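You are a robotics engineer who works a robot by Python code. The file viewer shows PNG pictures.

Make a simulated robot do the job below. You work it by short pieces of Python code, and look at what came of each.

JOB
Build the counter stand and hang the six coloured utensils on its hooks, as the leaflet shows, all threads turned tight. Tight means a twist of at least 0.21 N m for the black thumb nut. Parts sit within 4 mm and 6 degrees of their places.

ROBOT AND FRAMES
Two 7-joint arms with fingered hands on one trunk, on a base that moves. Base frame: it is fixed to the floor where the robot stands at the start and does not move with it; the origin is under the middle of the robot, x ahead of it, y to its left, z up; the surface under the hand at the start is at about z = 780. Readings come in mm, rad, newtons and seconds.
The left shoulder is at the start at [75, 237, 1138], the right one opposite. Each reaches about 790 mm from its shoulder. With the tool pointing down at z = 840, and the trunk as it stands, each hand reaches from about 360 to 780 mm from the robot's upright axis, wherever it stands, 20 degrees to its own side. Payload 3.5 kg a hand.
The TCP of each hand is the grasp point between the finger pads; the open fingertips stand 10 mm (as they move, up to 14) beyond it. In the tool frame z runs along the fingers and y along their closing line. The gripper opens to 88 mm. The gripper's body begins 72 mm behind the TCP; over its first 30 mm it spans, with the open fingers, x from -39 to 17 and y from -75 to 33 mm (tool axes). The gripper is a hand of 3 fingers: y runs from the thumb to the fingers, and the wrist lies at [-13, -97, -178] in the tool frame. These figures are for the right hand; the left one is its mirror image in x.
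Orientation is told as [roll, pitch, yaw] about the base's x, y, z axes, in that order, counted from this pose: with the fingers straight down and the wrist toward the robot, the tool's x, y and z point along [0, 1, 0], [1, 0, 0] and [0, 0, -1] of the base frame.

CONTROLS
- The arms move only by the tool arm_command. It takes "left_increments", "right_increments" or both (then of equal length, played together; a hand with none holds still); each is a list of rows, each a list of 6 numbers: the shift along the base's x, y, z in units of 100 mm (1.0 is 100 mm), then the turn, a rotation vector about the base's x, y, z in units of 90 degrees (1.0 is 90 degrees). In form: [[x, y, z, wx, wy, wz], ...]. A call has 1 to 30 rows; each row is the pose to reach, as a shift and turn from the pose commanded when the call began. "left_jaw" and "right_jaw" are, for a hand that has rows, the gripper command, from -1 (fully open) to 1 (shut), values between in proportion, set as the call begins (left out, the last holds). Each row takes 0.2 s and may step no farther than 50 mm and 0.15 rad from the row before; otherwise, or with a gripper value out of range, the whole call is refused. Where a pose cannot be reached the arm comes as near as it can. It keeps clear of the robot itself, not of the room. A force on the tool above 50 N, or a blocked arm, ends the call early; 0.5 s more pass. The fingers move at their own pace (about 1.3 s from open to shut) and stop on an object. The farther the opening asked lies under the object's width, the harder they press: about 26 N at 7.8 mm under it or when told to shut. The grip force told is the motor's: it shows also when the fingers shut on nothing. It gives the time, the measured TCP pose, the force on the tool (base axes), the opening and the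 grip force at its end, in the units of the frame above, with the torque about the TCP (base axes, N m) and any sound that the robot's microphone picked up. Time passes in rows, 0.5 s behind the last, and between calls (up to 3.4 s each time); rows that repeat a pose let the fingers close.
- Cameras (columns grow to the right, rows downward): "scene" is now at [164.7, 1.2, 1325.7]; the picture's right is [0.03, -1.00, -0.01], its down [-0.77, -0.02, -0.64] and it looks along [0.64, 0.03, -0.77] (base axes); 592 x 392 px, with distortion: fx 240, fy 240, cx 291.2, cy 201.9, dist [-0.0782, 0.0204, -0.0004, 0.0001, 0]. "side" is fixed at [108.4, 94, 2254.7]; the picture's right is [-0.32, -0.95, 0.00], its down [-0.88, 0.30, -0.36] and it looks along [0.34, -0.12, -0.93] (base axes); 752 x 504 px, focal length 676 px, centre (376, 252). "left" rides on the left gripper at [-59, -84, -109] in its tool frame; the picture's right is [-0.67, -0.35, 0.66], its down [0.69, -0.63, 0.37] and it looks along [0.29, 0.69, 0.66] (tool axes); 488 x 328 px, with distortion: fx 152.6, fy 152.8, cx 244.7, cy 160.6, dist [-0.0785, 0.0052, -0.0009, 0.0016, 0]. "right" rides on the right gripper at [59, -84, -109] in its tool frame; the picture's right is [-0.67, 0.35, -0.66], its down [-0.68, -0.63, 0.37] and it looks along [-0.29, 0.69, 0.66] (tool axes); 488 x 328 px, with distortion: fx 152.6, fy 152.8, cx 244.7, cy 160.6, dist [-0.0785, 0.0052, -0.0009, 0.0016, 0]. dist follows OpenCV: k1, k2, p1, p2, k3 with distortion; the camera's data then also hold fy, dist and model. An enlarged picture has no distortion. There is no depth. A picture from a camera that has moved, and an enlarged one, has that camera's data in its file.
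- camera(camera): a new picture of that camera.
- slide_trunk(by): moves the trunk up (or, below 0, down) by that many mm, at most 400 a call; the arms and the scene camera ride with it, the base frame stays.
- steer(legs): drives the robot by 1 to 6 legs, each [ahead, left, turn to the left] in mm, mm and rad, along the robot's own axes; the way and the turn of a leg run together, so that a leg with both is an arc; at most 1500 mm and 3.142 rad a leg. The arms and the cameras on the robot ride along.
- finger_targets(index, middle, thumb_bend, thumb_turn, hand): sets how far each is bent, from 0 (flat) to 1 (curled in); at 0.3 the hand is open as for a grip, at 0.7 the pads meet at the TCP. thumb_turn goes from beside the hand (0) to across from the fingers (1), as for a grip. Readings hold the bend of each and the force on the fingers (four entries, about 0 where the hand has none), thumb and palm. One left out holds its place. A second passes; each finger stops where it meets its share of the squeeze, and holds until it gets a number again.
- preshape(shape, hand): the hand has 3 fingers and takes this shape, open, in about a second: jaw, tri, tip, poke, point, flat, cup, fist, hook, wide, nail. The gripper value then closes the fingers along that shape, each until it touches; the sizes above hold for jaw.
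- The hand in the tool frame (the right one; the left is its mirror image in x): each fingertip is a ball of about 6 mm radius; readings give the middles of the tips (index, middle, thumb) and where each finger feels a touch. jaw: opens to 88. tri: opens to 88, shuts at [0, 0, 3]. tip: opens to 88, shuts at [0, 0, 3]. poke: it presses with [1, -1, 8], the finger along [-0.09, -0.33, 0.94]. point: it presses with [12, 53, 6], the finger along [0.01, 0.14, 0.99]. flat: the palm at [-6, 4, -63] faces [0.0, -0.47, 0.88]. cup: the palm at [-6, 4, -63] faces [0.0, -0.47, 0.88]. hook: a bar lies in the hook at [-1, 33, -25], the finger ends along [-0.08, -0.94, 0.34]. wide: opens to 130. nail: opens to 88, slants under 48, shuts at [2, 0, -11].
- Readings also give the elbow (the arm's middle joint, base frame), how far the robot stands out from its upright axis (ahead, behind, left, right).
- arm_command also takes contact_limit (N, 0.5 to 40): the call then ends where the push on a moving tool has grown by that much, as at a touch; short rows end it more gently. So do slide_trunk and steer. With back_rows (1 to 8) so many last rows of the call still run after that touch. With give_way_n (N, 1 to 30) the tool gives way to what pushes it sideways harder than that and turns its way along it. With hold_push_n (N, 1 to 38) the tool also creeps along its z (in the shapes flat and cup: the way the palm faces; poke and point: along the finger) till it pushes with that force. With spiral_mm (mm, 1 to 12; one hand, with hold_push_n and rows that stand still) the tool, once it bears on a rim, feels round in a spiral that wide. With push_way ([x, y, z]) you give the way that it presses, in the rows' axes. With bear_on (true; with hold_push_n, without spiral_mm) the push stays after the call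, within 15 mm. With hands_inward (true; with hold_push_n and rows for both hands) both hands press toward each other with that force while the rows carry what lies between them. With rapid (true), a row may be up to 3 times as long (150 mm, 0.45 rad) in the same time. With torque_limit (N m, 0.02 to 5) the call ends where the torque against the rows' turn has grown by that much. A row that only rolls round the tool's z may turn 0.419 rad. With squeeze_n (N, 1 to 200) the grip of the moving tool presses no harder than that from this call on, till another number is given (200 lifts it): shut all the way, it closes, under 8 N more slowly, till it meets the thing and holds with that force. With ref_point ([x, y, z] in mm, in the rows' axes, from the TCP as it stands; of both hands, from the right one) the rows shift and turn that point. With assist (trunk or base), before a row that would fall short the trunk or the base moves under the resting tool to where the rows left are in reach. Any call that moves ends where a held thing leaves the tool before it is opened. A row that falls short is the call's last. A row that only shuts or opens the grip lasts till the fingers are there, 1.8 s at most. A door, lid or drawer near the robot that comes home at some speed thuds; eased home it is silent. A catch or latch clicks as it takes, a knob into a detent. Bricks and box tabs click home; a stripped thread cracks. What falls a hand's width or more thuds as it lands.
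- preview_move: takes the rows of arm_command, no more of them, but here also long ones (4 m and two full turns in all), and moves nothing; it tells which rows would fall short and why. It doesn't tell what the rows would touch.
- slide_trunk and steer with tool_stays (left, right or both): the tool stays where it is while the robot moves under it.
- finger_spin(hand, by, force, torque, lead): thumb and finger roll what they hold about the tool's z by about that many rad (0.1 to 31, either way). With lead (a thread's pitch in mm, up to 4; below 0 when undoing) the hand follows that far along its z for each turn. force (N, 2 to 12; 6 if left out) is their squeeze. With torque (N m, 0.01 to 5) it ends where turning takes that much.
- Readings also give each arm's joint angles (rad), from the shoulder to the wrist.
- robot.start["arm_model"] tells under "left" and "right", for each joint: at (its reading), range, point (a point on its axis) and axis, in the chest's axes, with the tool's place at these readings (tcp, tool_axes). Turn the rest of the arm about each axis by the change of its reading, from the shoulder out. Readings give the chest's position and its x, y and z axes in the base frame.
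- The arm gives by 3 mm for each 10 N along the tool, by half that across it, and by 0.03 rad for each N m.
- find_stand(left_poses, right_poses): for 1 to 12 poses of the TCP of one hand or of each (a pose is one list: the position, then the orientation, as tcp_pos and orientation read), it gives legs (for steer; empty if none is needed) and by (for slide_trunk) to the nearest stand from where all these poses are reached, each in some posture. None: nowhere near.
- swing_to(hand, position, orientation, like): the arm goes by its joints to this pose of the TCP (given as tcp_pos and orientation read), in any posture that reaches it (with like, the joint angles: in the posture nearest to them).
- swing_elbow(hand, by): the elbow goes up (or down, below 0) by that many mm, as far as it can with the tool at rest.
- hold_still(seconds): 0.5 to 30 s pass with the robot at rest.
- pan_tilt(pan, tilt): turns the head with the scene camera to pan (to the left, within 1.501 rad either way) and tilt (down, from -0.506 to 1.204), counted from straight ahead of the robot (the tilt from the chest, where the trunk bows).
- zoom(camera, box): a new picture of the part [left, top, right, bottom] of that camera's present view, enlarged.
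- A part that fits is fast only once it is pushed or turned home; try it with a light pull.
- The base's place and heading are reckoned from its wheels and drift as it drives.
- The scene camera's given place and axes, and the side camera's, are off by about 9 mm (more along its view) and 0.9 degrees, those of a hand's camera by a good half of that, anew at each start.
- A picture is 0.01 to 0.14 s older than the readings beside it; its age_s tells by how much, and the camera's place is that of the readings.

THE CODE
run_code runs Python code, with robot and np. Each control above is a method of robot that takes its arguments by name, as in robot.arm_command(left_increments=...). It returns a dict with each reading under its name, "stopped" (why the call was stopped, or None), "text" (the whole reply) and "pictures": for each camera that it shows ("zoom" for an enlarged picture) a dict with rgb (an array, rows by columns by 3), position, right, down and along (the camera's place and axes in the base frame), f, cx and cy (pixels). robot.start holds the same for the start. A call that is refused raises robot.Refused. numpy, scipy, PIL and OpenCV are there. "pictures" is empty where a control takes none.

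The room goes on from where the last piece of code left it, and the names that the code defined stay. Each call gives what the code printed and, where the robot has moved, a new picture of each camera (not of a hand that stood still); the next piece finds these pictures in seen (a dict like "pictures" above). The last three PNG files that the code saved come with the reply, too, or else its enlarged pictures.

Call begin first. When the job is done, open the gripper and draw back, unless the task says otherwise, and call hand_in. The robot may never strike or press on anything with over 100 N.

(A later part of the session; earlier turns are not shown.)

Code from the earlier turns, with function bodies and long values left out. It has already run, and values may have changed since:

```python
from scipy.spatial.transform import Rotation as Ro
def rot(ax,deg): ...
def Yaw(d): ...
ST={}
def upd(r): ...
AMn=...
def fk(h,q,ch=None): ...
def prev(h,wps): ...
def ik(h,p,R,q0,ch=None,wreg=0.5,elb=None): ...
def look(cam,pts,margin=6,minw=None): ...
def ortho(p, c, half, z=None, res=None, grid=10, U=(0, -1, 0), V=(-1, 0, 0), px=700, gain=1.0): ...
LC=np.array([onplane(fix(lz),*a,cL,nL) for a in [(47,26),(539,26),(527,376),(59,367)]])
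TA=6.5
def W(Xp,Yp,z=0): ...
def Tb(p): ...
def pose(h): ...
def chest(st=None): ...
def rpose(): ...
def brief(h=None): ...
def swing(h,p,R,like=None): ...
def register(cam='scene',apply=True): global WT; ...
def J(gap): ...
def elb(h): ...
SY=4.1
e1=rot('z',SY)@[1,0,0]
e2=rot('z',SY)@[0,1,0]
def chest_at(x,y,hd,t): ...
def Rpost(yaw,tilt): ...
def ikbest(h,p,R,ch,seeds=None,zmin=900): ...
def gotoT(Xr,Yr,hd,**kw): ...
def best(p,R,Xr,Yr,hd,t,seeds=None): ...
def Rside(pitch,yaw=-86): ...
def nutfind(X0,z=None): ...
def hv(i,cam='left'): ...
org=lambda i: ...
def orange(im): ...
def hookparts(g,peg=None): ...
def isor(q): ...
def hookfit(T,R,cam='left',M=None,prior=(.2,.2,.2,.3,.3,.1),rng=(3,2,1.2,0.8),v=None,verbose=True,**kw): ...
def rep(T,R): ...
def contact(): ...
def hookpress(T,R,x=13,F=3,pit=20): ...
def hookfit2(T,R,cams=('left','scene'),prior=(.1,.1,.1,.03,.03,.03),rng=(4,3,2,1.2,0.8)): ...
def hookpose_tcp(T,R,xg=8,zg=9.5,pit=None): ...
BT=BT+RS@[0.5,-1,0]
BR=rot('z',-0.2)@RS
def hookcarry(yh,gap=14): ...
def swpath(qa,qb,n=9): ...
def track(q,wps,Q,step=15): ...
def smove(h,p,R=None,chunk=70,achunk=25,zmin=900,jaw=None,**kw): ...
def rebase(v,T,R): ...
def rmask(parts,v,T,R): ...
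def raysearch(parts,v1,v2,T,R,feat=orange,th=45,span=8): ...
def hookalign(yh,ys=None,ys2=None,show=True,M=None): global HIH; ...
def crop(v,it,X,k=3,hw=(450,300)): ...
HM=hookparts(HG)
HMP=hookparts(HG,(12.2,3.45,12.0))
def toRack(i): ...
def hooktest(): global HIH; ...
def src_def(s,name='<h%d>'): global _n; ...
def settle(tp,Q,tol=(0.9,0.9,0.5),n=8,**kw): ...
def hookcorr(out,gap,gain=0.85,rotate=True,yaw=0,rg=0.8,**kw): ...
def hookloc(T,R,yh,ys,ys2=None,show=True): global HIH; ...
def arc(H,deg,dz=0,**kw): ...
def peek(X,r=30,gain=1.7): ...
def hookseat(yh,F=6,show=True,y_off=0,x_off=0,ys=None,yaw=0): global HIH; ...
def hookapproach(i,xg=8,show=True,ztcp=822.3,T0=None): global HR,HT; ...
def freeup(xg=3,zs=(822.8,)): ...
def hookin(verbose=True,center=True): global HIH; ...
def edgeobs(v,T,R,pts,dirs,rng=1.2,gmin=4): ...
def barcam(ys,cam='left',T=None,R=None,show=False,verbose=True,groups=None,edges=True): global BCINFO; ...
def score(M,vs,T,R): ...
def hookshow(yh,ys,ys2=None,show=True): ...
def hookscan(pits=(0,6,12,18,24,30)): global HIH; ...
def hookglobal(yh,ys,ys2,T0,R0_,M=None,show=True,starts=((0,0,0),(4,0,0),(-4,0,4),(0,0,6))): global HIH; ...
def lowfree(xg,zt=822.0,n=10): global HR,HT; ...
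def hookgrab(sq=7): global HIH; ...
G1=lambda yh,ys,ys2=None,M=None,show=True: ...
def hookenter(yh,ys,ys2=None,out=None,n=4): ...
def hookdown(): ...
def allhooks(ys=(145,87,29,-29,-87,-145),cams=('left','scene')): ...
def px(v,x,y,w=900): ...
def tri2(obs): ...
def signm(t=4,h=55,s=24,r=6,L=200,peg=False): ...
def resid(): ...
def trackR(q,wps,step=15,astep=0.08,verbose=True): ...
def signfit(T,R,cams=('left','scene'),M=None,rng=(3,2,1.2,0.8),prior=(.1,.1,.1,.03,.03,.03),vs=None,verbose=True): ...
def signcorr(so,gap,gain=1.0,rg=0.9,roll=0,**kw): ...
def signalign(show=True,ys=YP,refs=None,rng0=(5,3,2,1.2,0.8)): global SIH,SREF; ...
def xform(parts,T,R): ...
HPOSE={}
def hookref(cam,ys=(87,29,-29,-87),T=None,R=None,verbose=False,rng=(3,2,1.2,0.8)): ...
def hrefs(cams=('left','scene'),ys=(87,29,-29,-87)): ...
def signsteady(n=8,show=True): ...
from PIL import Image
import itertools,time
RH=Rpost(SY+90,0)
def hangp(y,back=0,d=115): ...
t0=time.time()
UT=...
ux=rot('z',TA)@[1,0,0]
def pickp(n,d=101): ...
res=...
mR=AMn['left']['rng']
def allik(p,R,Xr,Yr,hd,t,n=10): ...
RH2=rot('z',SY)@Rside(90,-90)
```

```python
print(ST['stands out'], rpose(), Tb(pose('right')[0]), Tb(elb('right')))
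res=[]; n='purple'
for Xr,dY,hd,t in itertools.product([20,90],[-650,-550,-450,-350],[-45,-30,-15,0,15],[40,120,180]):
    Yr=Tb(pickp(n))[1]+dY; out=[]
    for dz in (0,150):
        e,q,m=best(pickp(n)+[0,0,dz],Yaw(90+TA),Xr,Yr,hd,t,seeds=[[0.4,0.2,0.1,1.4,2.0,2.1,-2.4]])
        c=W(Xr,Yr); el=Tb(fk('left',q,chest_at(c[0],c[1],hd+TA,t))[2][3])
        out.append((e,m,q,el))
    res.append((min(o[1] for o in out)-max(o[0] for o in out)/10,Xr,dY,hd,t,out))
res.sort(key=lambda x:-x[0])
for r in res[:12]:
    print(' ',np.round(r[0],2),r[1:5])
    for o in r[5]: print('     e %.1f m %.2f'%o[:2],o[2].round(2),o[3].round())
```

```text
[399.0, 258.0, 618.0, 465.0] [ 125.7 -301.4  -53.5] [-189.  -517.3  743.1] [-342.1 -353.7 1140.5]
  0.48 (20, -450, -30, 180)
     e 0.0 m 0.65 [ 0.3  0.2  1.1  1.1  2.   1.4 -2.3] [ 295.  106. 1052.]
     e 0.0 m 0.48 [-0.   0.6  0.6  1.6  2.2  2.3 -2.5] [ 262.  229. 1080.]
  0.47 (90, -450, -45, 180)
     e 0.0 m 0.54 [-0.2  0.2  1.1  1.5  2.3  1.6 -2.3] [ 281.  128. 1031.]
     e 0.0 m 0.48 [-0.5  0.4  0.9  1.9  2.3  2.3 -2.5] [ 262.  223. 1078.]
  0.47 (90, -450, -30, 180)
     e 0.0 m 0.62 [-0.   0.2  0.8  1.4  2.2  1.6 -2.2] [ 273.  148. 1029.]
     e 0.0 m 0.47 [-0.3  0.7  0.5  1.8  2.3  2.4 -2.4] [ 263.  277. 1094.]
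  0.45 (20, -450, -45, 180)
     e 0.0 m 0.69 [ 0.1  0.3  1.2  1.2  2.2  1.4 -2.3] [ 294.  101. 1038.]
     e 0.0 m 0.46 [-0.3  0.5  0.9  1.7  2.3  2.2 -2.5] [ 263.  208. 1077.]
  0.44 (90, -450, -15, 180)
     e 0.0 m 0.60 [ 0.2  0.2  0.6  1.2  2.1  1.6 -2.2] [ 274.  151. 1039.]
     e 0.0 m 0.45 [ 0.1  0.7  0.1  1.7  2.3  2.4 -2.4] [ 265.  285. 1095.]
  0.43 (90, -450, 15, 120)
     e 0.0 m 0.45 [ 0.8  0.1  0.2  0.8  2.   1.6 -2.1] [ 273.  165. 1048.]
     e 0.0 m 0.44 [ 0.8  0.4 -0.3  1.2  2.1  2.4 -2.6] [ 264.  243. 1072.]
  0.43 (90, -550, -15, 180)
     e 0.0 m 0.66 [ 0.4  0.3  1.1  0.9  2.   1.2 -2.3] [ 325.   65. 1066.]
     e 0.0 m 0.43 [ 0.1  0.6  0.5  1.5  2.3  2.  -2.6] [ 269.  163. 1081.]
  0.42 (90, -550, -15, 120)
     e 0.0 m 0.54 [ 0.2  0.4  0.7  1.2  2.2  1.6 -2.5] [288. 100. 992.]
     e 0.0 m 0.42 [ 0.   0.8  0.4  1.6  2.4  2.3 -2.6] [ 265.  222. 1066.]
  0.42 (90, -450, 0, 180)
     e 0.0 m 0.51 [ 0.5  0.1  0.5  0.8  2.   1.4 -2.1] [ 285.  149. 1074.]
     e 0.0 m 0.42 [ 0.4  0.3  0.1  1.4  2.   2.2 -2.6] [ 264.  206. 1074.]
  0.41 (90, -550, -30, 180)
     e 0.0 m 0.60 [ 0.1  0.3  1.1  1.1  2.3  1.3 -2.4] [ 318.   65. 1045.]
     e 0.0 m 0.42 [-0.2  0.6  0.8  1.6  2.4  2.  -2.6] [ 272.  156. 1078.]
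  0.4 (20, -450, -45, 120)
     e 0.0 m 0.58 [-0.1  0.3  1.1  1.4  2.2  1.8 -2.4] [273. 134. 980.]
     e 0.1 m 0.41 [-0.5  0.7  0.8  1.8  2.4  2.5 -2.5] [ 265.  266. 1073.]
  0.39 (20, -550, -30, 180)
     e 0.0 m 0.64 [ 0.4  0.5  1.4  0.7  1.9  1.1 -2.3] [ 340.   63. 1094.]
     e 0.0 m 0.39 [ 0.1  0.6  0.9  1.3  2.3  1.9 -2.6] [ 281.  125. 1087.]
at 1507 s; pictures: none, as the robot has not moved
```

```python
for st in [(40,-450,-60,180),(40,-400,-60,180),(40,-500,-60,180),(70,-450,-60,180),(40,-450,-60,150)]:
    Xr,dY,hd,t=st; Yr=Tb(pickp(n))[1]+dY; print('PICK',st)
    for dz in (0,80,150):
        e,q,m=best(pickp(n)+[0,0,dz],Yaw(90+TA),Xr,Yr,hd,t,seeds=[[0.0,0.2,1.1,1.4,2.2,1.6,-2.3]])
        c=W(Xr,Yr); el=Tb(fk('left',q,chest_at(c[0],c[1],hd+TA,t))[2][3]); print('     e %.1f m %.2f'%(e,m),q.round(2),el.round())
for st in [(70,-320,-60,180),(70,-320,-60,150),(90,-320,-60,180),(40,-320,-60,150)]:
    print('HANG',st)
    for y,b in [(145,0),(145,90),(-145,0),(-145,90)]:
        e,q,m=best(hangp(y,b),RH,*st,seeds=[[0.5,0.4,0.4,1.4,1.55,1.35,-0.7]])
        c=W(*st[:2]); el=Tb(fk('left',q,chest_at(c[0],c[1],st[2]+TA,st[3]))[2][3]); print('     e %.1f m %.2f'%(e,m),q.round(2),el.round())
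print(chest())
print([ (np.round(p[0].min(0),1),np.round(p[0].max(0),1)) if isinstance(p,(tuple,list)) else type(p) for p in HM]); print(HMP)
```

```text
4(3), np.int64(4)), (array([-3.5, -3. ,  3. ]), array([-42.3,  -3. ,   3. ]), np.int64(0), np.int64(1)), (array([-3.5, -3. ,  5.6]), array([-42.3,  -3. ,   5.6]), np.int64(1), np.int64(5)), (array([-3.5, -3. ,  5.6]), array([-3.5, -3. ,  3. ]), np.int64(1), np.int64(2)), (array([-3.5,  3. ,  3. ]), array([-42.3,   3. ,   3. ]), np.int64(0), np.int64(4)), (array([-3.5,  3. ,  3. ]), array([-3.5, -3. ,  3. ]), np.int64(0), np.int64(2)), (array([-3.5,  3. ,  5.6]), array([-42.3,   3. ,   5.6]), np.int64(4), np.int64(5)), (array([-3.5,  3. ,  5.6]), array([-3.5, -3. ,  5.6]), np.int64(2), np.int64(5)), (array([-3.5,  3. ,  5.6]), array([-3.5,  3. ,  3. ]), np.int64(2), np.int64(4))]}, {'V': array([[-42.3,  -3. ,   5.6],
       [-42.3,  -3. ,   7.4],
       [-42.3,   3. ,   5.6],
       [-42.3,   3. ,   7.4],
       [-39.7,  -3. ,   5.6],
       [-39.7,  -3. ,   7.4],
       [-39.7,   3. ,   5.6],
       [-39.7,   3. ,   7.4]]), 'eq': array([[ -0. ,  -0. ,  -1. ,   5.6],
       [  0. ,  -1. ,   0. ,  -3. ],
       [  1. ,  -0. ,  -0. ,  39.7],
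       [ -1. ,  -0. ,  -0. , -42.3],
       [  0. ,   1. ,  -0. ,  -3. ],
       [ -0. ,  -0. ,   1. ,  -7.4]]), 'E': [(array([-42.3,  -3. ,   7.4]), array([-42.3,  -3. ,   5.6]), np.int64(1), np.int64(3)), (array([-42.3,   3. ,   5.6]), array([-42.3,  -3. ,   5.6]), np.int64(0), np.int64(3)), (array([-42.3,   3. ,   7.4]), array([-42.3,  -3. ,   7.4]), np.int64(3), np.int64(5)), (array([-42.3,   3. ,   7.4]), array([-42.3,   3. ,   5.6]), np.int64(3), np.int64(4)), (array([-39.7,  -3. ,   5.6]), array([-42.3,  -3. ,   5.6]), np.int64(0), np.int64(1)), (array([-39.7,  -3. ,   7.4]), array([-42.3,  -3. ,   7.4]), np.int64(1), np.int64(5)), (array([-39.7,  -3. ,   7.4]), array([-39.7,  -3. ,   5.6]), np.int64(1), np.int64(2)), (array([-39.7,   3. ,   5.6]), array([-42.3,   3. ,   5.6]), np.int64(0), np.int64(4)), (array([-39.7,   3. ,   5.6]), array([-39.7,  -3. ,   5.6]), np.int64(0), np.int64(2)), (array([-39.7,   3. ,   7.4]), array([-42.3,   3. ,   7.4]), np.int64(4), np.int64(5)), (array([-39.7,   3. ,   7.4]), array([-39.7,  -3. ,   7.4]), np.int64(2), np.int64(5)), (array([-39.7,   3. ,   7.4]), array([-39.7,   3. ,   5.6]), np.int64(2), np.int64(4))]}, {'V': array([[ 15.5,   0.9,   0. ],
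       [ 15.5,   0.9, -12. ],
       [ 14.9,   2.1,   0. ],
       [ 14.9,   2.1, -12. ],
       [ 13.9,   3. ,   0. ],
       [ 13.9,   3. , -12. ],
       [ 12.7,   3.4,   0. ],
       [ 12.7,   3.4, -12. ],
       [ 11.3,   3.3,   0. ],
       [ 11.3,   3.3, -12. ],
       [ 10.1,   2.7,   0. ],
       [ 10.1,   2.7, -12. ],
       [  9.2,   1.7,   0. ],
       [  9.2,   1.7, -12. ],
       [  8.8,   0.5,   0. ],
       [  8.8,   0.5, -12. ],
       [  8.9,  -0.9,   0. ],
       [  8.9,  -0.9, -12. ],
       [  9.5,  -2.1,   0. ],
       [  9.5,  -2.1, -12. ],
       [ 10.5,  -3. ,   0. ],
       [ 10.5,  -3. , -12. ],
       [ 11.7,  -3.4,   0. ],
       [ 11.7,  -3.4, -12. ],
       [ 13.1,  -3.3,   0. ],
       [ 13.1,  -3.3, -12. ],
       [ 14.3,  -2.7,   0. ],
       [ 14.3,  -2.7, -12. ],
       [ 15.2,  -1.7,   0. ],
       [ 15.2,  -1.7, -12. ],
       [ 15.6,  -0.5,   0. ],
       [ 15.6,  -0.5, -12. ]]), 'eq': array([[  1. ,   0.1,   0. , -15.6],
       [  0.9,   0.4,   0. , -14.3],
       [  0.7,   0.8,   0. , -11.4],
       [  0.9,  -0.3,   0. , -14.9],
       [  0.8,  -0.7,  -0. , -12.6],
       [ -0.4,   0.9,   0. ,   2. ],
       [ -1. ,  -0.1,   0. ,   8.8],
       [ -0.8,   0.7,  -0. ,   5.8],
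       [ -0.9,   0.3,   0. ,   8.2],
       [  0.3,   0.9,   0. ,  -7.3],
       [ -0.1,   1. ,  -0. ,  -2.6],
       [ -0.9,  -0.4,  -0. ,   7.6],
       [  0. ,   0. ,   1. ,  -0. ],
       [ -0.3,  -0.9,   0. ,   0.5],
       [ -0.7,  -0.8,   0. ,   4.7],
       [  0. ,   0. ,  -1. , -12. ],
       [  0.1,  -1. ,  -0. ,  -4.2],
       [  0.4,  -0.9,  -0. ,  -8.8]]), 'E': [(array([ 15.5,   0.9, -12. ]), array([15.5,  0.9,  0. ]), np.int64(0), np.int64(1)), (array([14.9,  2.1,  0. ]), array([15.5,  0.9,  0. ]), np.int64(1), np.int64(12)), (array([ 14.9,   2.1, -12. ]), array([ 15.5,   0.9, -12. ]), np.int64(1), np.int64(15)), (array([ 14.9,   2.1, -12. ]), array([14.9,  2.1,  0. ]), np.int64(1), np.int64(2)), (array([13.9,  3. ,  0. ]), array([14.9,  2.1,  0. ]), np.int64(2), np.int64(12)), (array([ 13.9,   3. , -12. ]), array([ 14.9,   2.1, -12. ]), np.int64(2), np.int64(15)), (array([ 13.9,   3. , -12. ]), array([13.9,  3. ,  0. ]), np.int64(2), np.int64(9)), (array([12.7,  3.4,  0. ]), array([13.9,  3. ,  0. ]), np.int64(9), np.int64(12)), (array([ 12.7,   3.4, -12. ]), array([ 13.9,   3. , -12. ]), np.int64(9), np.int64(15)), (array([ 12.7,   3.4, -12. ]), array([12.7,  3.4,  0. ]), np.int64(9), np.int64(10)), (array([11.3,  3.3,  0. ]), array([12.7,  3.4,  0. ]), np.int64(10), np.int64(12)), (array([ 11.3,   3.3, -12. ]), array([ 12.7,   3.4, -12. ]), np.int64(10), np.int64(15)), (array([ 11.3,   3.3, -12. ]), array([11.3,  3.3,  0. ]), np.int64(5), np.int64(10)), (array([10.1,  2.7,  0. ]), array([11.3,  3.3,  0. ]), np.int64(5), np.int64(12)), (array([ 10.1,   2.7, -12. ]), array([ 11.3,   3.3, -12. ]), np.int64(5), np.int64(15)), (array([ 10.1,   2.7, -12. ]), array([10.1,  2.7,  0. ]), np.int64(5), np.int64(7)), (array([9.2, 1.7, 0. ]), array([10.1,  2.7,  0. ]),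 np.int64(7), np.int64(12)), (array([  9.2,   1.7, -12. ]), array([ 10.1,   2.7, -12. ]), np.int64(7), np.int64(15)), (array([  9.2,   1.7, -12. ]), array([9.2, 1.7, 0. ]), np.int64(7), np.int64(8)), (array([8.8, 0.5, 0. ]), array([9.2, 1.7, 0. ]), np.int64(8), np.int64(12)), (array([  8.8,   0.5, -12. ]), array([  9.2,   1.7, -12. ]), np.int64(8), np.int64(15)), (array([  8.8,   0.5, -12. ]), array([8.8, 0.5, 0. ]), np.int64(6), np.int64(8)), (array([ 8.9, -0.9,  0. ]), array([8.8, 0.5, 0. ]), np.int64(6), np.int64(12)), (array([  8.9,  -0.9, -12. ]), array([  8.8,   0.5, -12. ]), np.int64(6), np.int64(15)), (array([  8.9,  -0.9, -12. ]), array([ 8.9, -0.9,  0. ]), np.int64(6), np.int64(11)), (array([ 9.5, -2.1,  0. ]), array([ 8.9, -0.9,  0. ]), np.int64(11), np.int64(12)), (array([  9.5,  -2.1, -12. ]), array([  8.9,  -0.9, -12. ]), np.int64(11), np.int64(15)), (array([  9.5,  -2.1, -12. ]), array([ 9.5, -2.1,  0. ]), np.int64(11), np.int64(14)), (array([10.5, -3. ,  0. ]), array([ 9.5, -2.1,  0. ]), np.int64(12), np.int64(14)), (array([ 10.5,  -3. , -12. ]), array([  9.5,  -2.1, -12. ]), np.int64(14), np.int64(15)), (array([ 10.5,  -3. , -12. ]), array([10.5, -3. ,  0. ]), np.int64(13), np.int64(14)), (array([11.7, -3.4,  0. ]), array([10.5, -3. ,  0. ]), np.int64(12), np.int64(13)), (array([ 11.7,  -3.4, -12. ]), array([ 10.5,  -3. , -12. ]), np.int64(13), np.int64(15)), (array([ 11.7,  -3.4, -12. ]), array([11.7, -3.4,  0. ]), np.int64(13), np.int64(16)), (array([13.1, -3.3,  0. ]), array([11.7, -3.4,  0. ]), np.int64(12), np.int64(16)), (array([ 13.1,  -3.3, -12. ]), array([ 11.7,  -3.4, -12. ]), np.int64(15), np.int64(16)), (array([ 13.1,  -3.3, -12. ]), array([13.1, -3.3,  0. ]), np.int64(16), np.int64(17)), (array([14.3, -2.7,  0. ]), array([13.1, -3.3,  0. ]),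 np.int64(12), np.int64(17)), (array([ 14.3,  -2.7, -12. ]), array([ 13.1,  -3.3, -12. ]), np.int64(15), np.int64(17)), (array([ 14.3,  -2.7, -12. ]), array([14.3, -2.7,  0. ]), np.int64(4), np.int64(17)), (array([15.2, -1.7,  0. ]), array([14.3, -2.7,  0. ]), np.int64(4), np.int64(12)), (array([ 15.2,  -1.7, -12. ]), array([ 14.3,  -2.7, -12. ]), np.int64(4), np.int64(15)), (array([ 15.2,  -1.7, -12. ]), array([15.2, -1.7,  0. ]), np.int64(3), np.int64(4)), (array([15.6, -0.5,  0. ]), array([15.5,  0.9,  0. ]), np.int64(0), np.int64(12)), (array([15.6, -0.5,  0. ]), array([15.2, -1.7,  0. ]), np.int64(3), np.int64(12)), (array([ 15.6,  -0.5, -12. ]), array([ 15.5,   0.9, -12. ]), np.int64(0), np.int64(15)), (array([ 15.6,  -0.5, -12. ]), array([ 15.2,  -1.7, -12. ]), np.int64(3), np.int64(15)), (array([ 15.6,  -0.5, -12. ]), array([15.6, -0.5,  0. ]), np.int64(0), np.int64(3))]}]
at 1507 s; pictures: none, as the robot has not moved
```

```python
np.set_printoptions(precision=2,suppress=True)
for st in [(40,-450,-60,180),(40,-400,-60,180),(40,-500,-60,180),(70,-450,-60,180),(40,-450,-60,150)]:
    Xr,dY,hd,t=st; Yr=Tb(pickp(n))[1]+dY; print('PICK',st)
    for dz in (0,80,150):
        e,q,m=best(pickp(n)+[0,0,dz],Yaw(90+TA),Xr,Yr,hd,t,seeds=[[0.0,0.2,1.1,1.4,2.2,1.6,-2.3]])
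        c=W(Xr,Yr); el=Tb(fk('left',q,chest_at(c[0],c[1],hd+TA,t))[2][3]); print('     e %.1f m %.2f'%(e,m),q.round(2),el.round())
for st in [(70,-320,-60,180),(70,-320,-60,150),(90,-320,-60,180),(40,-320,-60,150)]:
    print('HANG',st)
    for y,b in [(145,0),(145,90),(-145,0),(-145,90)]:
        e,q,m=best(hangp(y,b),RH,*st,seeds=[[0.5,0.4,0.4,1.4,1.55,1.35,-0.7]])
        c=W(*st[:2]); el=Tb(fk('left',q,chest_at(c[0],c[1],st[2]+TA,st[3]))[2][3]); print('     e %.1f m %.2f'%(e,m),q.round(2),el.round())
print(chest()[0])
for p in HM: print(p['V'].min(0),p['V'].max(0))
print({k:(v[0],Ro.from_matrix(v[1]).as_rotvec(degrees=True)) for k,v in HPOSE.items()})
```

```text
PICK (40, -450, -60, 180)
     e 0.0 m 0.50 [-0.2   0.21  1.48  1.27  2.36  1.4  -2.34] [ 303.   85. 1037.]
     e 0.0 m 0.49 [-0.34  0.22  1.36  1.56  2.37  1.77 -2.49] [ 279.  120. 1048.]
     e 0.0 m 0.40 [-0.48  0.28  1.29  1.74  2.36  2.09 -2.61] [ 272.  162. 1072.]
PICK (40, -400, -60, 180)
     e 0.0 m 0.53 [-0.2   0.13  1.34  1.41  2.3   1.54 -2.27] [ 283.  121. 1030.]
     e 0.0 m 0.57 [-0.36  0.17  1.22  1.69  2.29  1.92 -2.44] [ 265.  163. 1044.]
     e 0.0 m 0.44 [-0.52  0.27  1.14  1.86  2.28  2.26 -2.56] [ 263.  214. 1073.]
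PICK (40, -500, -60, 180)
     e 0.1 m 0.45 [-0.21  0.32  1.61  1.08  2.41  1.26 -2.38] [ 327.   56. 1050.]
     e 0.0 m 0.42 [-0.33  0.29  1.49  1.4   2.44  1.63 -2.54] [ 298.   81. 1057.]
     e 0.0 m 0.35 [-0.46  0.33  1.43  1.59  2.44  1.93 -2.65] [ 287.  115. 1076.]
PICK (70, -450, -60, 180)
     e 0.0 m 0.45 [-0.26  0.13  1.44  1.37  2.41  1.43 -2.33] [ 300.   89. 1035.]
     e 0.0 m 0.45 [-0.4   0.14  1.34  1.66  2.41  1.78 -2.48] [ 278.  123. 1049.]
     e 0.0 m 0.40 [-0.54  0.2   1.29  1.84  2.39  2.09 -2.6 ] [ 271.  163. 1072.]
PICK (40, -450, -60, 150)
     e 0.0 m 0.48 [-0.25  0.2   1.43  1.39  2.38  1.55 -2.4 ] [ 292.   96. 1010.]
     e 0.0 m 0.46 [-0.4   0.24  1.34  1.65  2.37  1.91 -2.54] [ 275.  135. 1026.]
     e 0.0 m 0.36 [-0.56  0.33  1.27  1.8   2.38  2.22 -2.64] [ 270.  183. 1058.]
HANG (70, -320, -60, 180)
     e 0.0 m 0.73 [ 0.07  0.33  0.49  1.34  1.44  1.34 -0.35] [ 403. -194. 1040.]
     e 0.0 m 0.66 [-0.17  0.26  0.3   1.67  1.4   1.6  -0.48] [ 346. -141. 1031.]
     e 18.7 m 0.16 [ 0.91  0.3   0.14  0.2   1.23  1.7  -0.08] [ 464. -420. 1169.]
     e 0.0 m 0.50 [ 0.65  0.1   0.19  0.73  0.96  1.96 -0.42] [ 402. -387. 1095.]
HANG (70, -320, -60, 150)
     e 0.0 m 0.73 [ 0.06  0.33  0.52  1.46  1.5   1.35 -0.47] [ 402. -191. 1009.]
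     e 0.0 m 0.66 [-0.18  0.26  0.33  1.79  1.43  1.61 -0.59] [ 345. -140. 1001.]
     e 5.7 m 0.17 [ 0.95  0.31  0.18  0.21  1.17  1.76 -0.14] [ 469. -427. 1148.]
     e 0.0 m 0.50 [ 0.6   0.1   0.18  0.94  0.96  1.97 -0.58] [ 398. -378. 1053.]
HANG (90, -320, -60, 180)
     e 0.0 m 0.72 [ 0.01  0.32  0.44  1.42  1.45  1.41 -0.39] [ 410. -181. 1037.]
     e 0.0 m 0.65 [-0.22  0.25  0.26  1.73  1.37  1.65 -0.5 ] [ 353. -133. 1031.]
     e 10.8 m 0.17 [ 0.9   0.27  0.14  0.2   1.19  1.78 -0.1 ] [ 477. -423. 1165.]
     e 0.0 m 0.47 [ 0.59  0.07  0.15  0.83  0.94  2.02 -0.5 ] [ 410. -379. 1083.]
HANG (40, -320, -60, 150)
     e 0.0 m 0.75 [ 0.15  0.35  0.61  1.33  1.47  1.23 -0.41] [ 391. -214. 1016.]
     e 0.0 m 0.69 [-0.11  0.29  0.39  1.69  1.47  1.53 -0.56] [ 334. -154. 1002.]
     e 18.5 m 0.16 [ 0.96  0.35  0.27  0.2   1.14  1.63 -0.1 ] [ 450. -421. 1153.]
     e 0.0 m 0.54 [ 0.68  0.14  0.25  0.79  0.99  1.89 -0.48] [ 386. -390. 1070.]
[ 109.4  -277.49 1316.6 ]
[-3.55 -6.85  0.  ] [20.3   6.85 11.3 ]
[-3.55 -6.85 -7.8 ] [0.   6.85 0.  ]
[-42.35  -2.95   3.05] [-3.55  2.95  5.6 ]
[-42.35  -2.95   5.6 ] [-39.75   2.95   7.4 ]
{87: (array([-12.9 ,  86.86,   1.18]), array([0.47, 1.76, 0.42])), 29: (array([-12.73,  28.78,   0.58]), array([ 0.33, -0.19,  0.39])), -29: (array([-12.66, -29.07,   0.5 ]), array([ 0.02, -0.37, -0.87])), -87: (array([-12.61, -87.25,   0.45]), array([-0.38, -0.19, -0.5 ])), -145: (array([ -12.59, -145.95,    0.41]), array([ 0.99, -0.45,  3.45]))}
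at 1507 s; pictures: none, as the robot has not moved
```

```python
p,R=pose('left')
tp=np.array([690,-200,1200.])
print(prev('left',[(tp,R)]))
q,w=trackR(np.array(ST['left_joint angles']),[(tp,R),(np.array([670,-170,1080.]),R)])
print(w)
PB=np.array([700,-170,1060.])
qb,e=ik('left',PB,RH,[-0.17,0.26,0.3,1.67,1.4,1.6,-0.48]); print(qb,e)
swpath(q,qb)
```

```text
every row is in reach
left fingertips at the last pose, as now bent (base frame): [[713.0, -195.0, 1203.0], [712.0, -185.0, 1194.0], [660.0, -198.0, 1197.0]]
[ 690. -200. 1200.] [-0.28, 0.55, 1.11, 2.44, 1.57, -1.93, 1.64] el [ 422.  -46. 1082.] wr [ 554. -150. 1315.] e 0.0
[ 670. -170. 1080.] [-0.28, 0.07, 1.15, 2.37, 1.38, -1.68, 1.01] el [ 305. -109. 1027.] wr [ 538. -118. 1195.] e 0.0
0.06727470012941916
[-0.28  0.03  0.23  2.02  1.21  1.65 -0.69] 0.000847525293971505
  tcp [ 670. -170. 1080.] z-axis [ 0.15 -0.66 -0.73] el [ 305. -109. 1027.] wr [ 538. -118. 1195.]
  tcp [ 694. -220. 1117.] z-axis [ 0.24 -0.81 -0.54] el [ 304. -113. 1026.] wr [ 547. -143. 1177.]
  tcp [ 711. -249. 1156.] z-axis [ 0.35 -0.89 -0.31] el [ 303. -117. 1025.] wr [ 552. -169. 1157.]
  tcp [ 726. -257. 1187.] z-axis [ 0.47 -0.88 -0.07] el [ 301. -121. 1024.] wr [ 554. -197. 1138.]
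  tcp [ 736. -247. 1203.] z-axis [ 0.61 -0.78  0.13] el [ 299. -125. 1023.] wr [ 551. -225. 1119.]
  tcp [ 742. -226. 1198.] z-axis [ 0.75 -0.6   0.26] el [ 297. -129. 1022.] wr [ 543. -254. 1100.]
  tcp [ 741. -201. 1171.] z-axis [ 0.88 -0.37  0.29] el [ 294. -133. 1021.] wr [ 531. -283. 1081.]
  tcp [ 728. -181. 1123.] z-axis [ 0.97 -0.13  0.2 ] el [ 291. -137. 1021.] wr [ 515. -311. 1064.]
  tcp [ 700. -170. 1060.] z-axis [1.   0.07 0.  ] el [ 287. -140. 1020.] wr [ 495. -337. 1047.]
at 1507 s; pictures: scene, side
```

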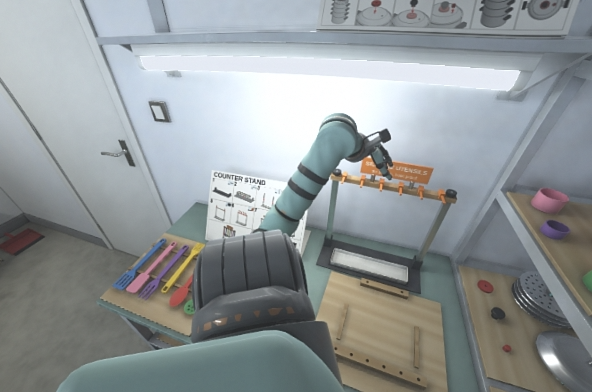

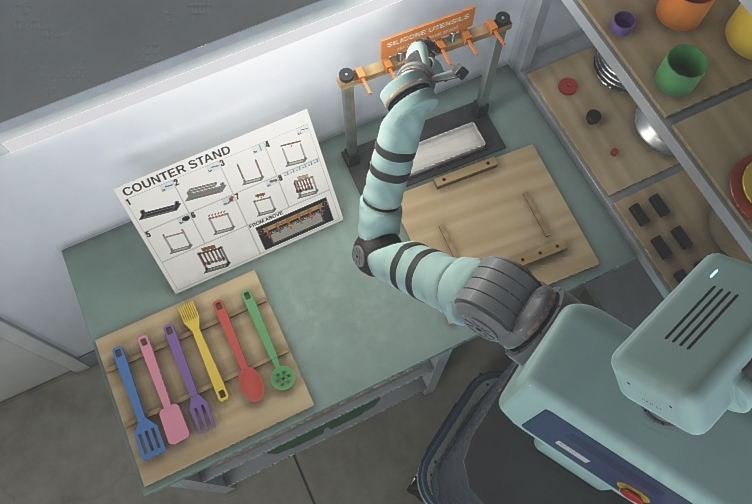

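```python
gotoT(40,-313,-60)
d=W(-51,0)
smove('left',np.array([710,-200,1200.])+d)
smove('left',np.array([680,-170,1080.])+d)
q=np.array(ST['left_joint angles'])
PB=np.array([660,-170,1060.])
qb,e=ik('left',PB,RH,[-0.17,0.26,0.3,1.67,1.4,1.6,-0.48]); print(qb,e)
swpath(q,qb)
```

```text
robot [  73.97 -305.44  -53.42] None [397.0, 260.0, 614.0, 469.0]
 table frame [  38.91 -311.85] -59.92127789686895
left: p=[ 657.51 -204.75 1198.9 ] rpy=[-42.63  -3.95   8.29] F=[ 0.1 -0.3  0.7] T=[0.0, -0.01, 0.0] gap=40.4 grip=0.1 el=[ 383.  -10. 1086.] q=[-0.26, 0.57, 1.1, 2.37, 1.54, -1.9, 1.59]
left: p=[ 627.55 -175.6  1080.1 ] rpy=[-42.34  -4.47   8.06] F=[0.  0.7 0.9] T=[-0.02, 0.0, -0.03] gap=40.4 grip=0.0 el=[ 273.  -83. 1029.] q=[-0.26, 0.1, 1.15, 2.33, 1.37, -1.67, 0.99]
[-0.26  0.06  0.25  2.    1.25  1.65 -0.69] 0.0007995759001991369
  tcp [ 628. -172. 1081.] z-axis [ 0.15 -0.66 -0.74] el [ 261. -108. 1029.] wr [ 495. -116. 1196.]
  tcp [ 652. -222. 1118.] z-axis [ 0.25 -0.8  -0.54] el [ 261. -111. 1028.] wr [ 504. -141. 1177.]
  tcp [ 670. -251. 1157.] z-axis [ 0.36 -0.88 -0.31] el [ 260. -115. 1026.] wr [ 510. -167. 1158.]
  tcp [ 683. -259. 1188.] z-axis [ 0.48 -0.87 -0.07] el [ 258. -119. 1025.] wr [ 511. -195. 1139.]
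  tcp [ 694. -249. 1204.] z-axis [ 0.61 -0.78  0.13] el [ 257. -123. 1024.] wr [ 508. -223. 1120.]
  tcp [ 700. -228. 1200.] z-axis [ 0.75 -0.6   0.26] el [ 255. -127. 1024.] wr [ 501. -252. 1101.]
  tcp [ 699. -203. 1172.] z-axis [ 0.88 -0.37  0.29] el [ 252. -130. 1023.] wr [ 490. -280. 1082.]
  tcp [ 687. -181. 1124.] z-axis [ 0.97 -0.14  0.2 ] el [ 249. -134. 1022.] wr [ 474. -307. 1064.]
  tcp [ 660. -170. 1060.] z-axis [1.   0.07 0.  ] el [ 246. -137. 1021.] wr [ 455. -333. 1047.]
at 1513 s; pictures: scene, right, left, side
```

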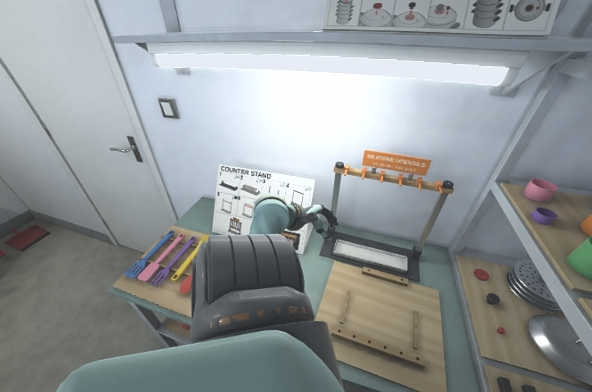

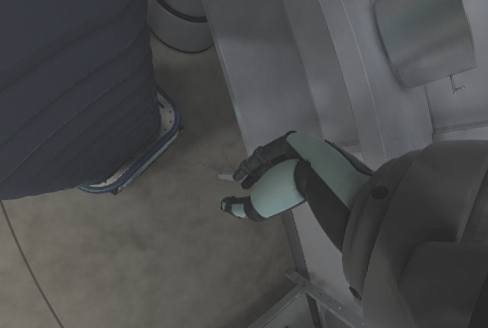

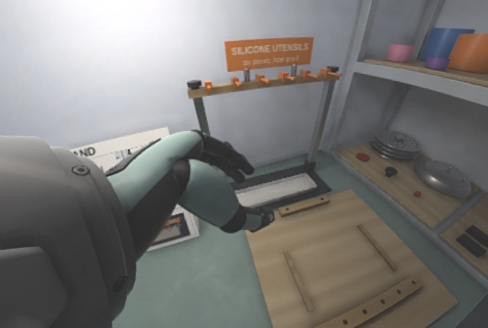

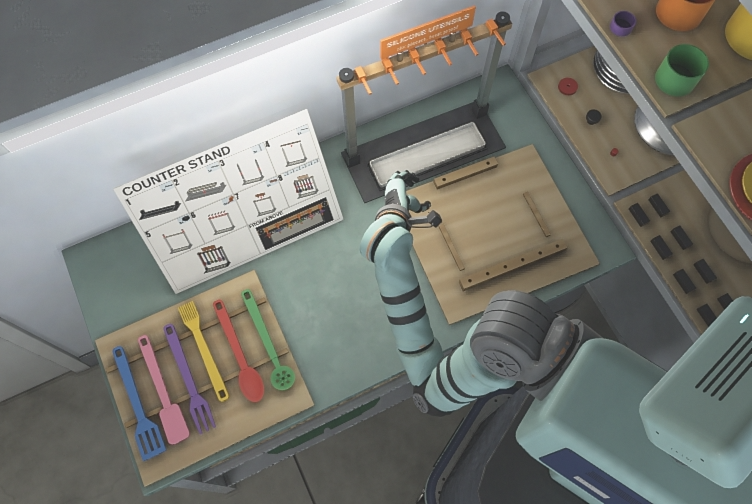

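```python
swing('left',PB,RH,like=qb)
register()
q=np.array(ST['left_joint angles'])
RP=Yaw(90+TA)
# planned way to the green pick, from this stand
g=pickp('green')
qq,w=trackR(q,[(np.array([620,50,1040.]),RH),(np.array([570,200,1000.]),rot('z',TA)@rot('y',45)@rot('z',-SY)@RH),(g+[0,0,130],RP),(g,RP)]); print(w)
print(prev('left',[(np.array([620,50,1040.]),RH),(np.array([570,200,1000.]),rot('z',TA)@rot('y',45)@rot('z',-SY)@RH),(g+[0,0,130],RP),(g,RP)]))
```

```text
left: p=[ 660.05 -169.95 1059.6 ] rpy=[-90.01   0.06  93.94] F=[0.2 0.1 0.9] T=[-0.02, -0.02, -0.02] gap=40.8 grip=0.0 el=[ 333.  -41. 1054.] q=[-0.31, 0.44, -0.01, 2.0, 1.22, 2.18, -0.84]
register n 76 WT [ 4.37 -4.15 -1.91] nuis [-0.   -0.06 -0.33 -0.41 -0.06  0.09] res 0.03
[ 620.   50. 1040.] [-0.94, 0.8, 0.05, 2.0, 1.67, 2.02, -0.11] el [ 311.   81. 1198.] wr [ 440. -110. 1027.] e 0.0
[ 570.  200. 1000.] [-1.1, 0.35, 0.76, 1.97, 2.8, 1.21, -0.98] el [ 181.   81. 1194.] wr [ 454.   37. 1117.] e 0.1
[537. 206. 933.] [-0.83, 0.48, 0.89, 1.68, 2.81, 1.94, -2.06] el [ 259.   59. 1147.] wr [ 544.   47. 1111.] e 1.2
[537. 206. 803.] [-0.57, 0.39, 0.86, 1.26, 2.75, 1.51, -1.9] el [ 281.   -0. 1087.] wr [544.  47. 981.] e 0.0
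0.050000000000000266
every row is in reach
left fingertips at the last pose, as now bent (base frame): [[534.0, 237.0, 800.0], [520.0, 235.0, 800.0], [535.0, 184.0, 801.0]]
at 1517 s; pictures: scene, left, side, 4096_zoom.png
```

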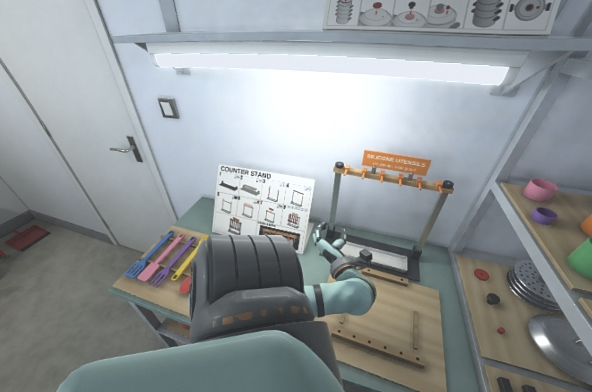

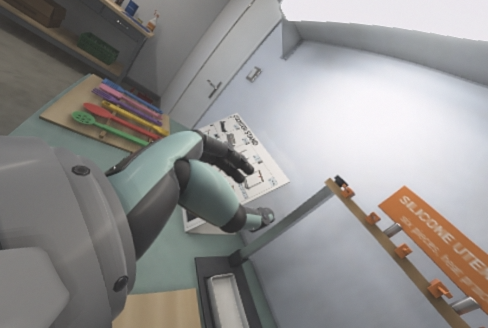

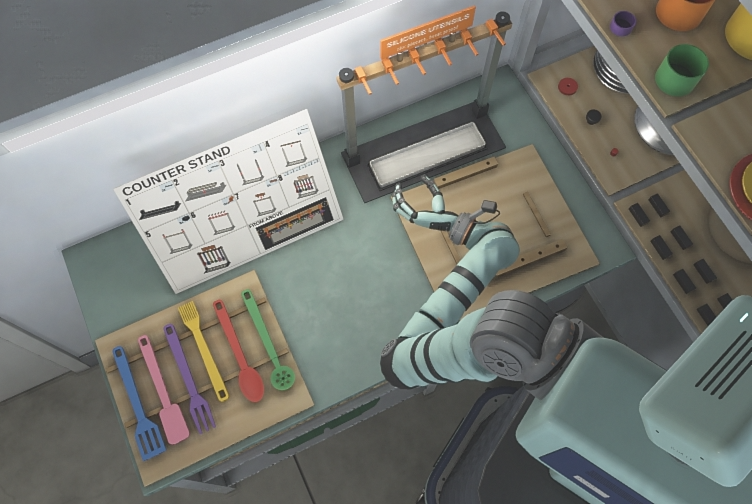

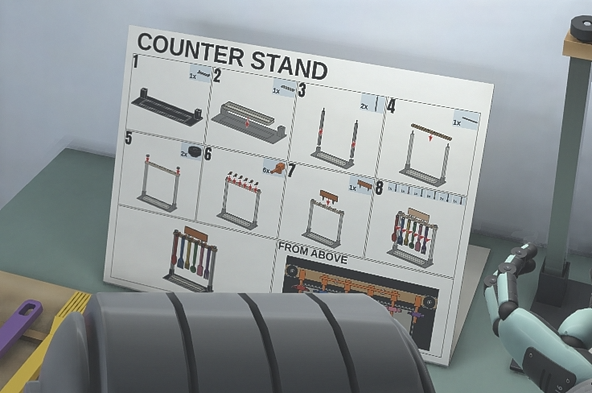

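```python
upd(robot.swing_elbow(hand='left',by=-30.)); brief('left')
gotoT(40,-277,-60)
R45=rot('z',TA)@rot('y',45)@rot('z',-SY)@RH
smove('left',W(600,-130,1010),R45)
register()
print(LC)
```

```text
left: p=[ 659.16 -169.6  1061.3 ] rpy=[-90.01   0.06  93.91] F=[ 0.2  0.5 -0.3] T=[0.01, 0.0, -0.04] gap=40.8 grip=0.2 el=[ 271.  -95. 1023.] q=[-0.28, 0.12, 0.21, 2.0, 1.26, 1.72, -0.71]
robot [  71.57 -268.68  -53.91] None [283.0, 264.0, 577.0, 465.0]
 table frame [  40.69 -275.06] -60.409965557242955
left: p=[ 612.96  -61.72 1007.9 ] rpy=[-44.86   0.17  96.2 ] F=[ 0.9 -0.1  0. ] T=[0.01, -0.03, 0.0] gap=40.8 grip=0.1 el=[ 267.  -18. 1040.] q=[-0.4, 0.2, 0.41, 2.29, 1.7, 2.26, -1.69]
register n 71 WT [ 4.62 -4.57 -1.24] nuis [-0.   -0.03 -0.17 -0.65 -0.38  0.53] res 0.04
[[ 851.84  386.86 1044.7 ]
 [ 900.71  -29.63 1044.61]
 [ 751.2   -47.61  784.07]
 [ 702.03  370.86  784.05]]
at 1522 s; pictures: scene, right, left, side, 4104_zoom.png
```

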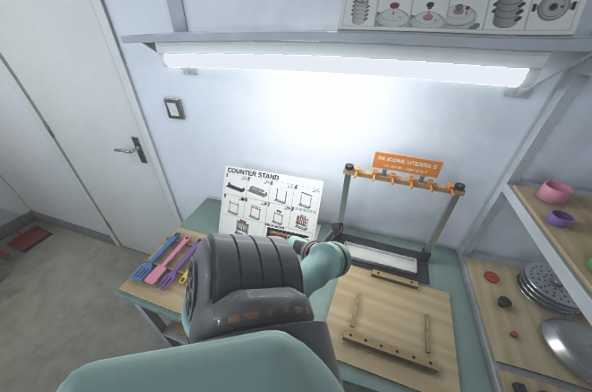

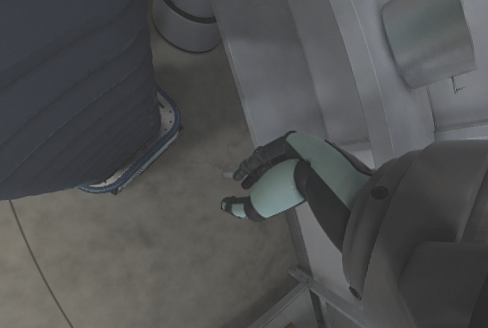

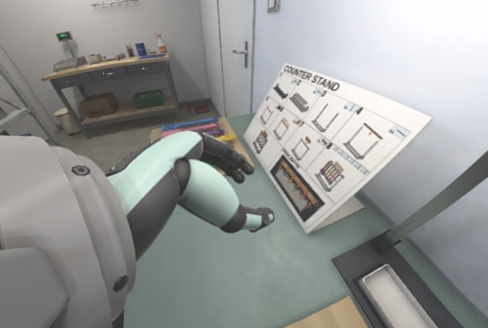

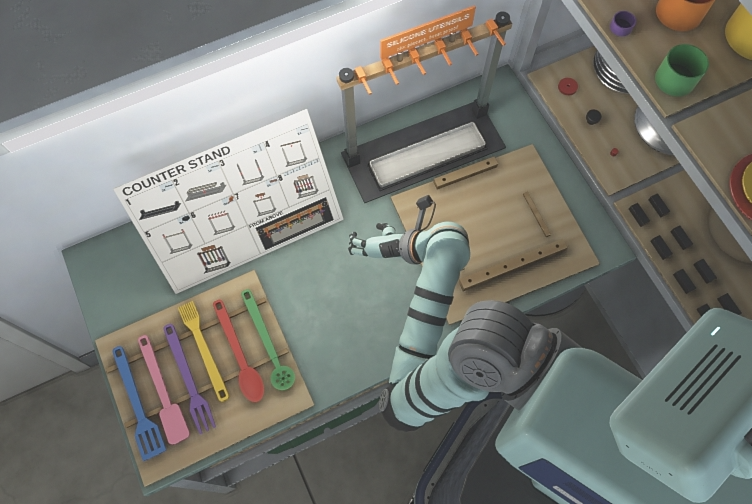

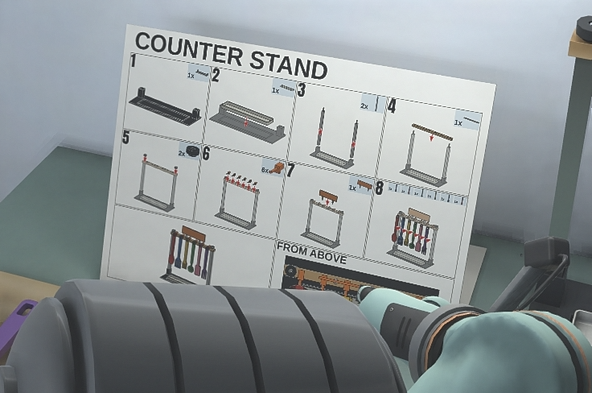

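```python
R70=rot('z',TA)@rot('y',75)@rot('z',-SY)@RH
smove('left',W(590,60,950),R70)
U=(LC[1]-LC[0]); U/=np.linalg.norm(U); V=LC[3]-LC[0]; V/=np.linalg.norm(V)
def LP(u,v): return LC[0]+U*u+V*v
a=look('left',[LP(u,v) for u in(215,410) for v in(222,295)],4)
im=ortho(a,LP(312,258),(100,40),U=U,V=V,px=1600,grid=0,gain=1.4)
b=look('side',[LP(u,v) for u in(215,410) for v in(222,295)],2)
im2=ortho(b,LP(312,258),(100,40),U=U,V=V,px=1600,grid=0,gain=1.4)
Image.fromarray(np.vstack([im,im2])).save('a.png')
```

```text
left: p=[577.69 129.31 949.2 ] rpy=[-14.95  -0.17  96.53] F=[-0.2  0.  -0.4] T=[-0.01, -0.02, -0.03] gap=40.8 grip=0.0 el=[ 249.   72. 1097.] q=[-0.65, 0.34, 0.83, 1.99, 2.45, 2.11, -1.97]
at 1525 s; pictures: scene, left, side, a.png
```

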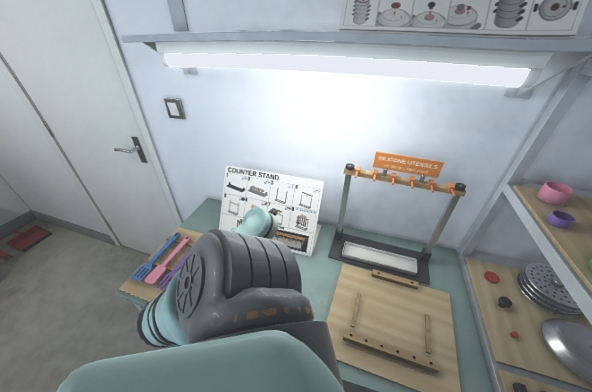

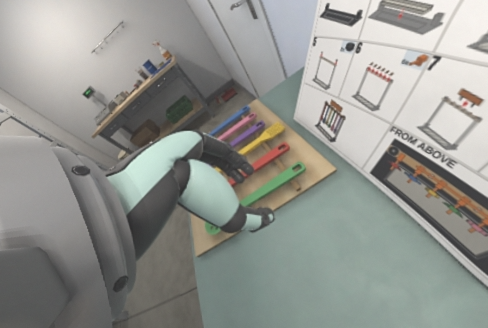

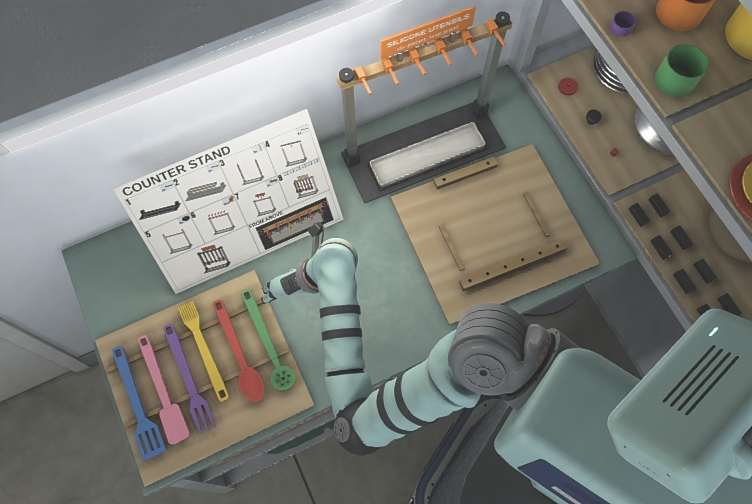

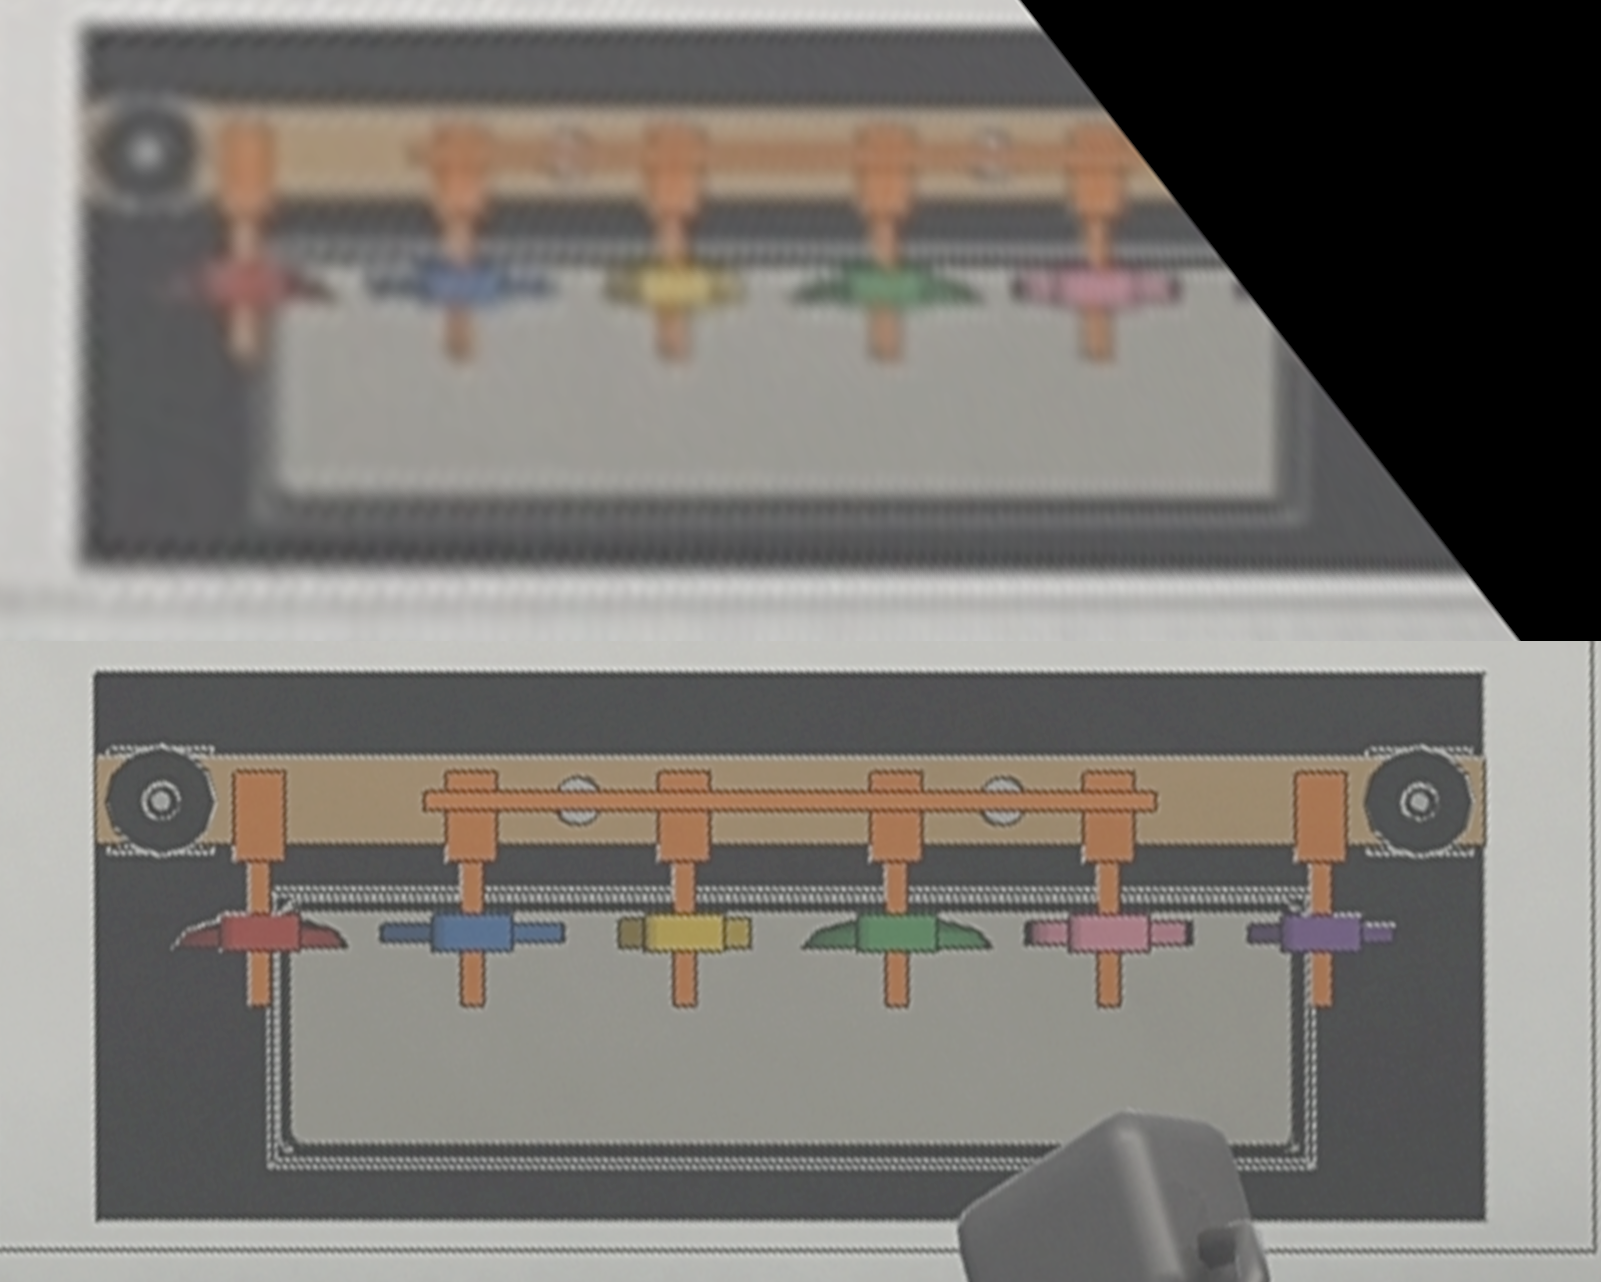

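```python
g=pickp('green',110)
smove('left',g+[0,0,70],RP,jaw=J(40))
uy=rot('z',TA)@[0,1,0]
def upics(n,z=803,cams=('left','side')):
    x,y,s=UT[n]; c=np.array([x,y,z])-s*110*ux; ims=[]; vs=[]
    for cam in cams:
        v=look(cam,[c+ux*a+uy*b for a in(-140,140) for b in(-40,40)],2); vs.append(v)
        ims.append(ortho(v,c,(140,40),U=ux,V=-uy,px=1680,grid=10,gain=1.4))
    Image.fromarray(np.vstack(ims)).save('a.png'); return vs
vs=upics('green',805)
```

```text
left: p=[527.68 203.68 874.9 ] rpy=[-0.06 -0.11 96.47] F=[-0.5 -0.4  0.7] T=[0.01, 0.03, -0.02] gap=40.8 grip=0.0 el=[ 242.   68. 1092.] q=[-0.65, 0.32, 0.91, 1.64, 2.61, 1.88, -2.1]
at 1526 s; pictures: scene, left, side, a.png
```

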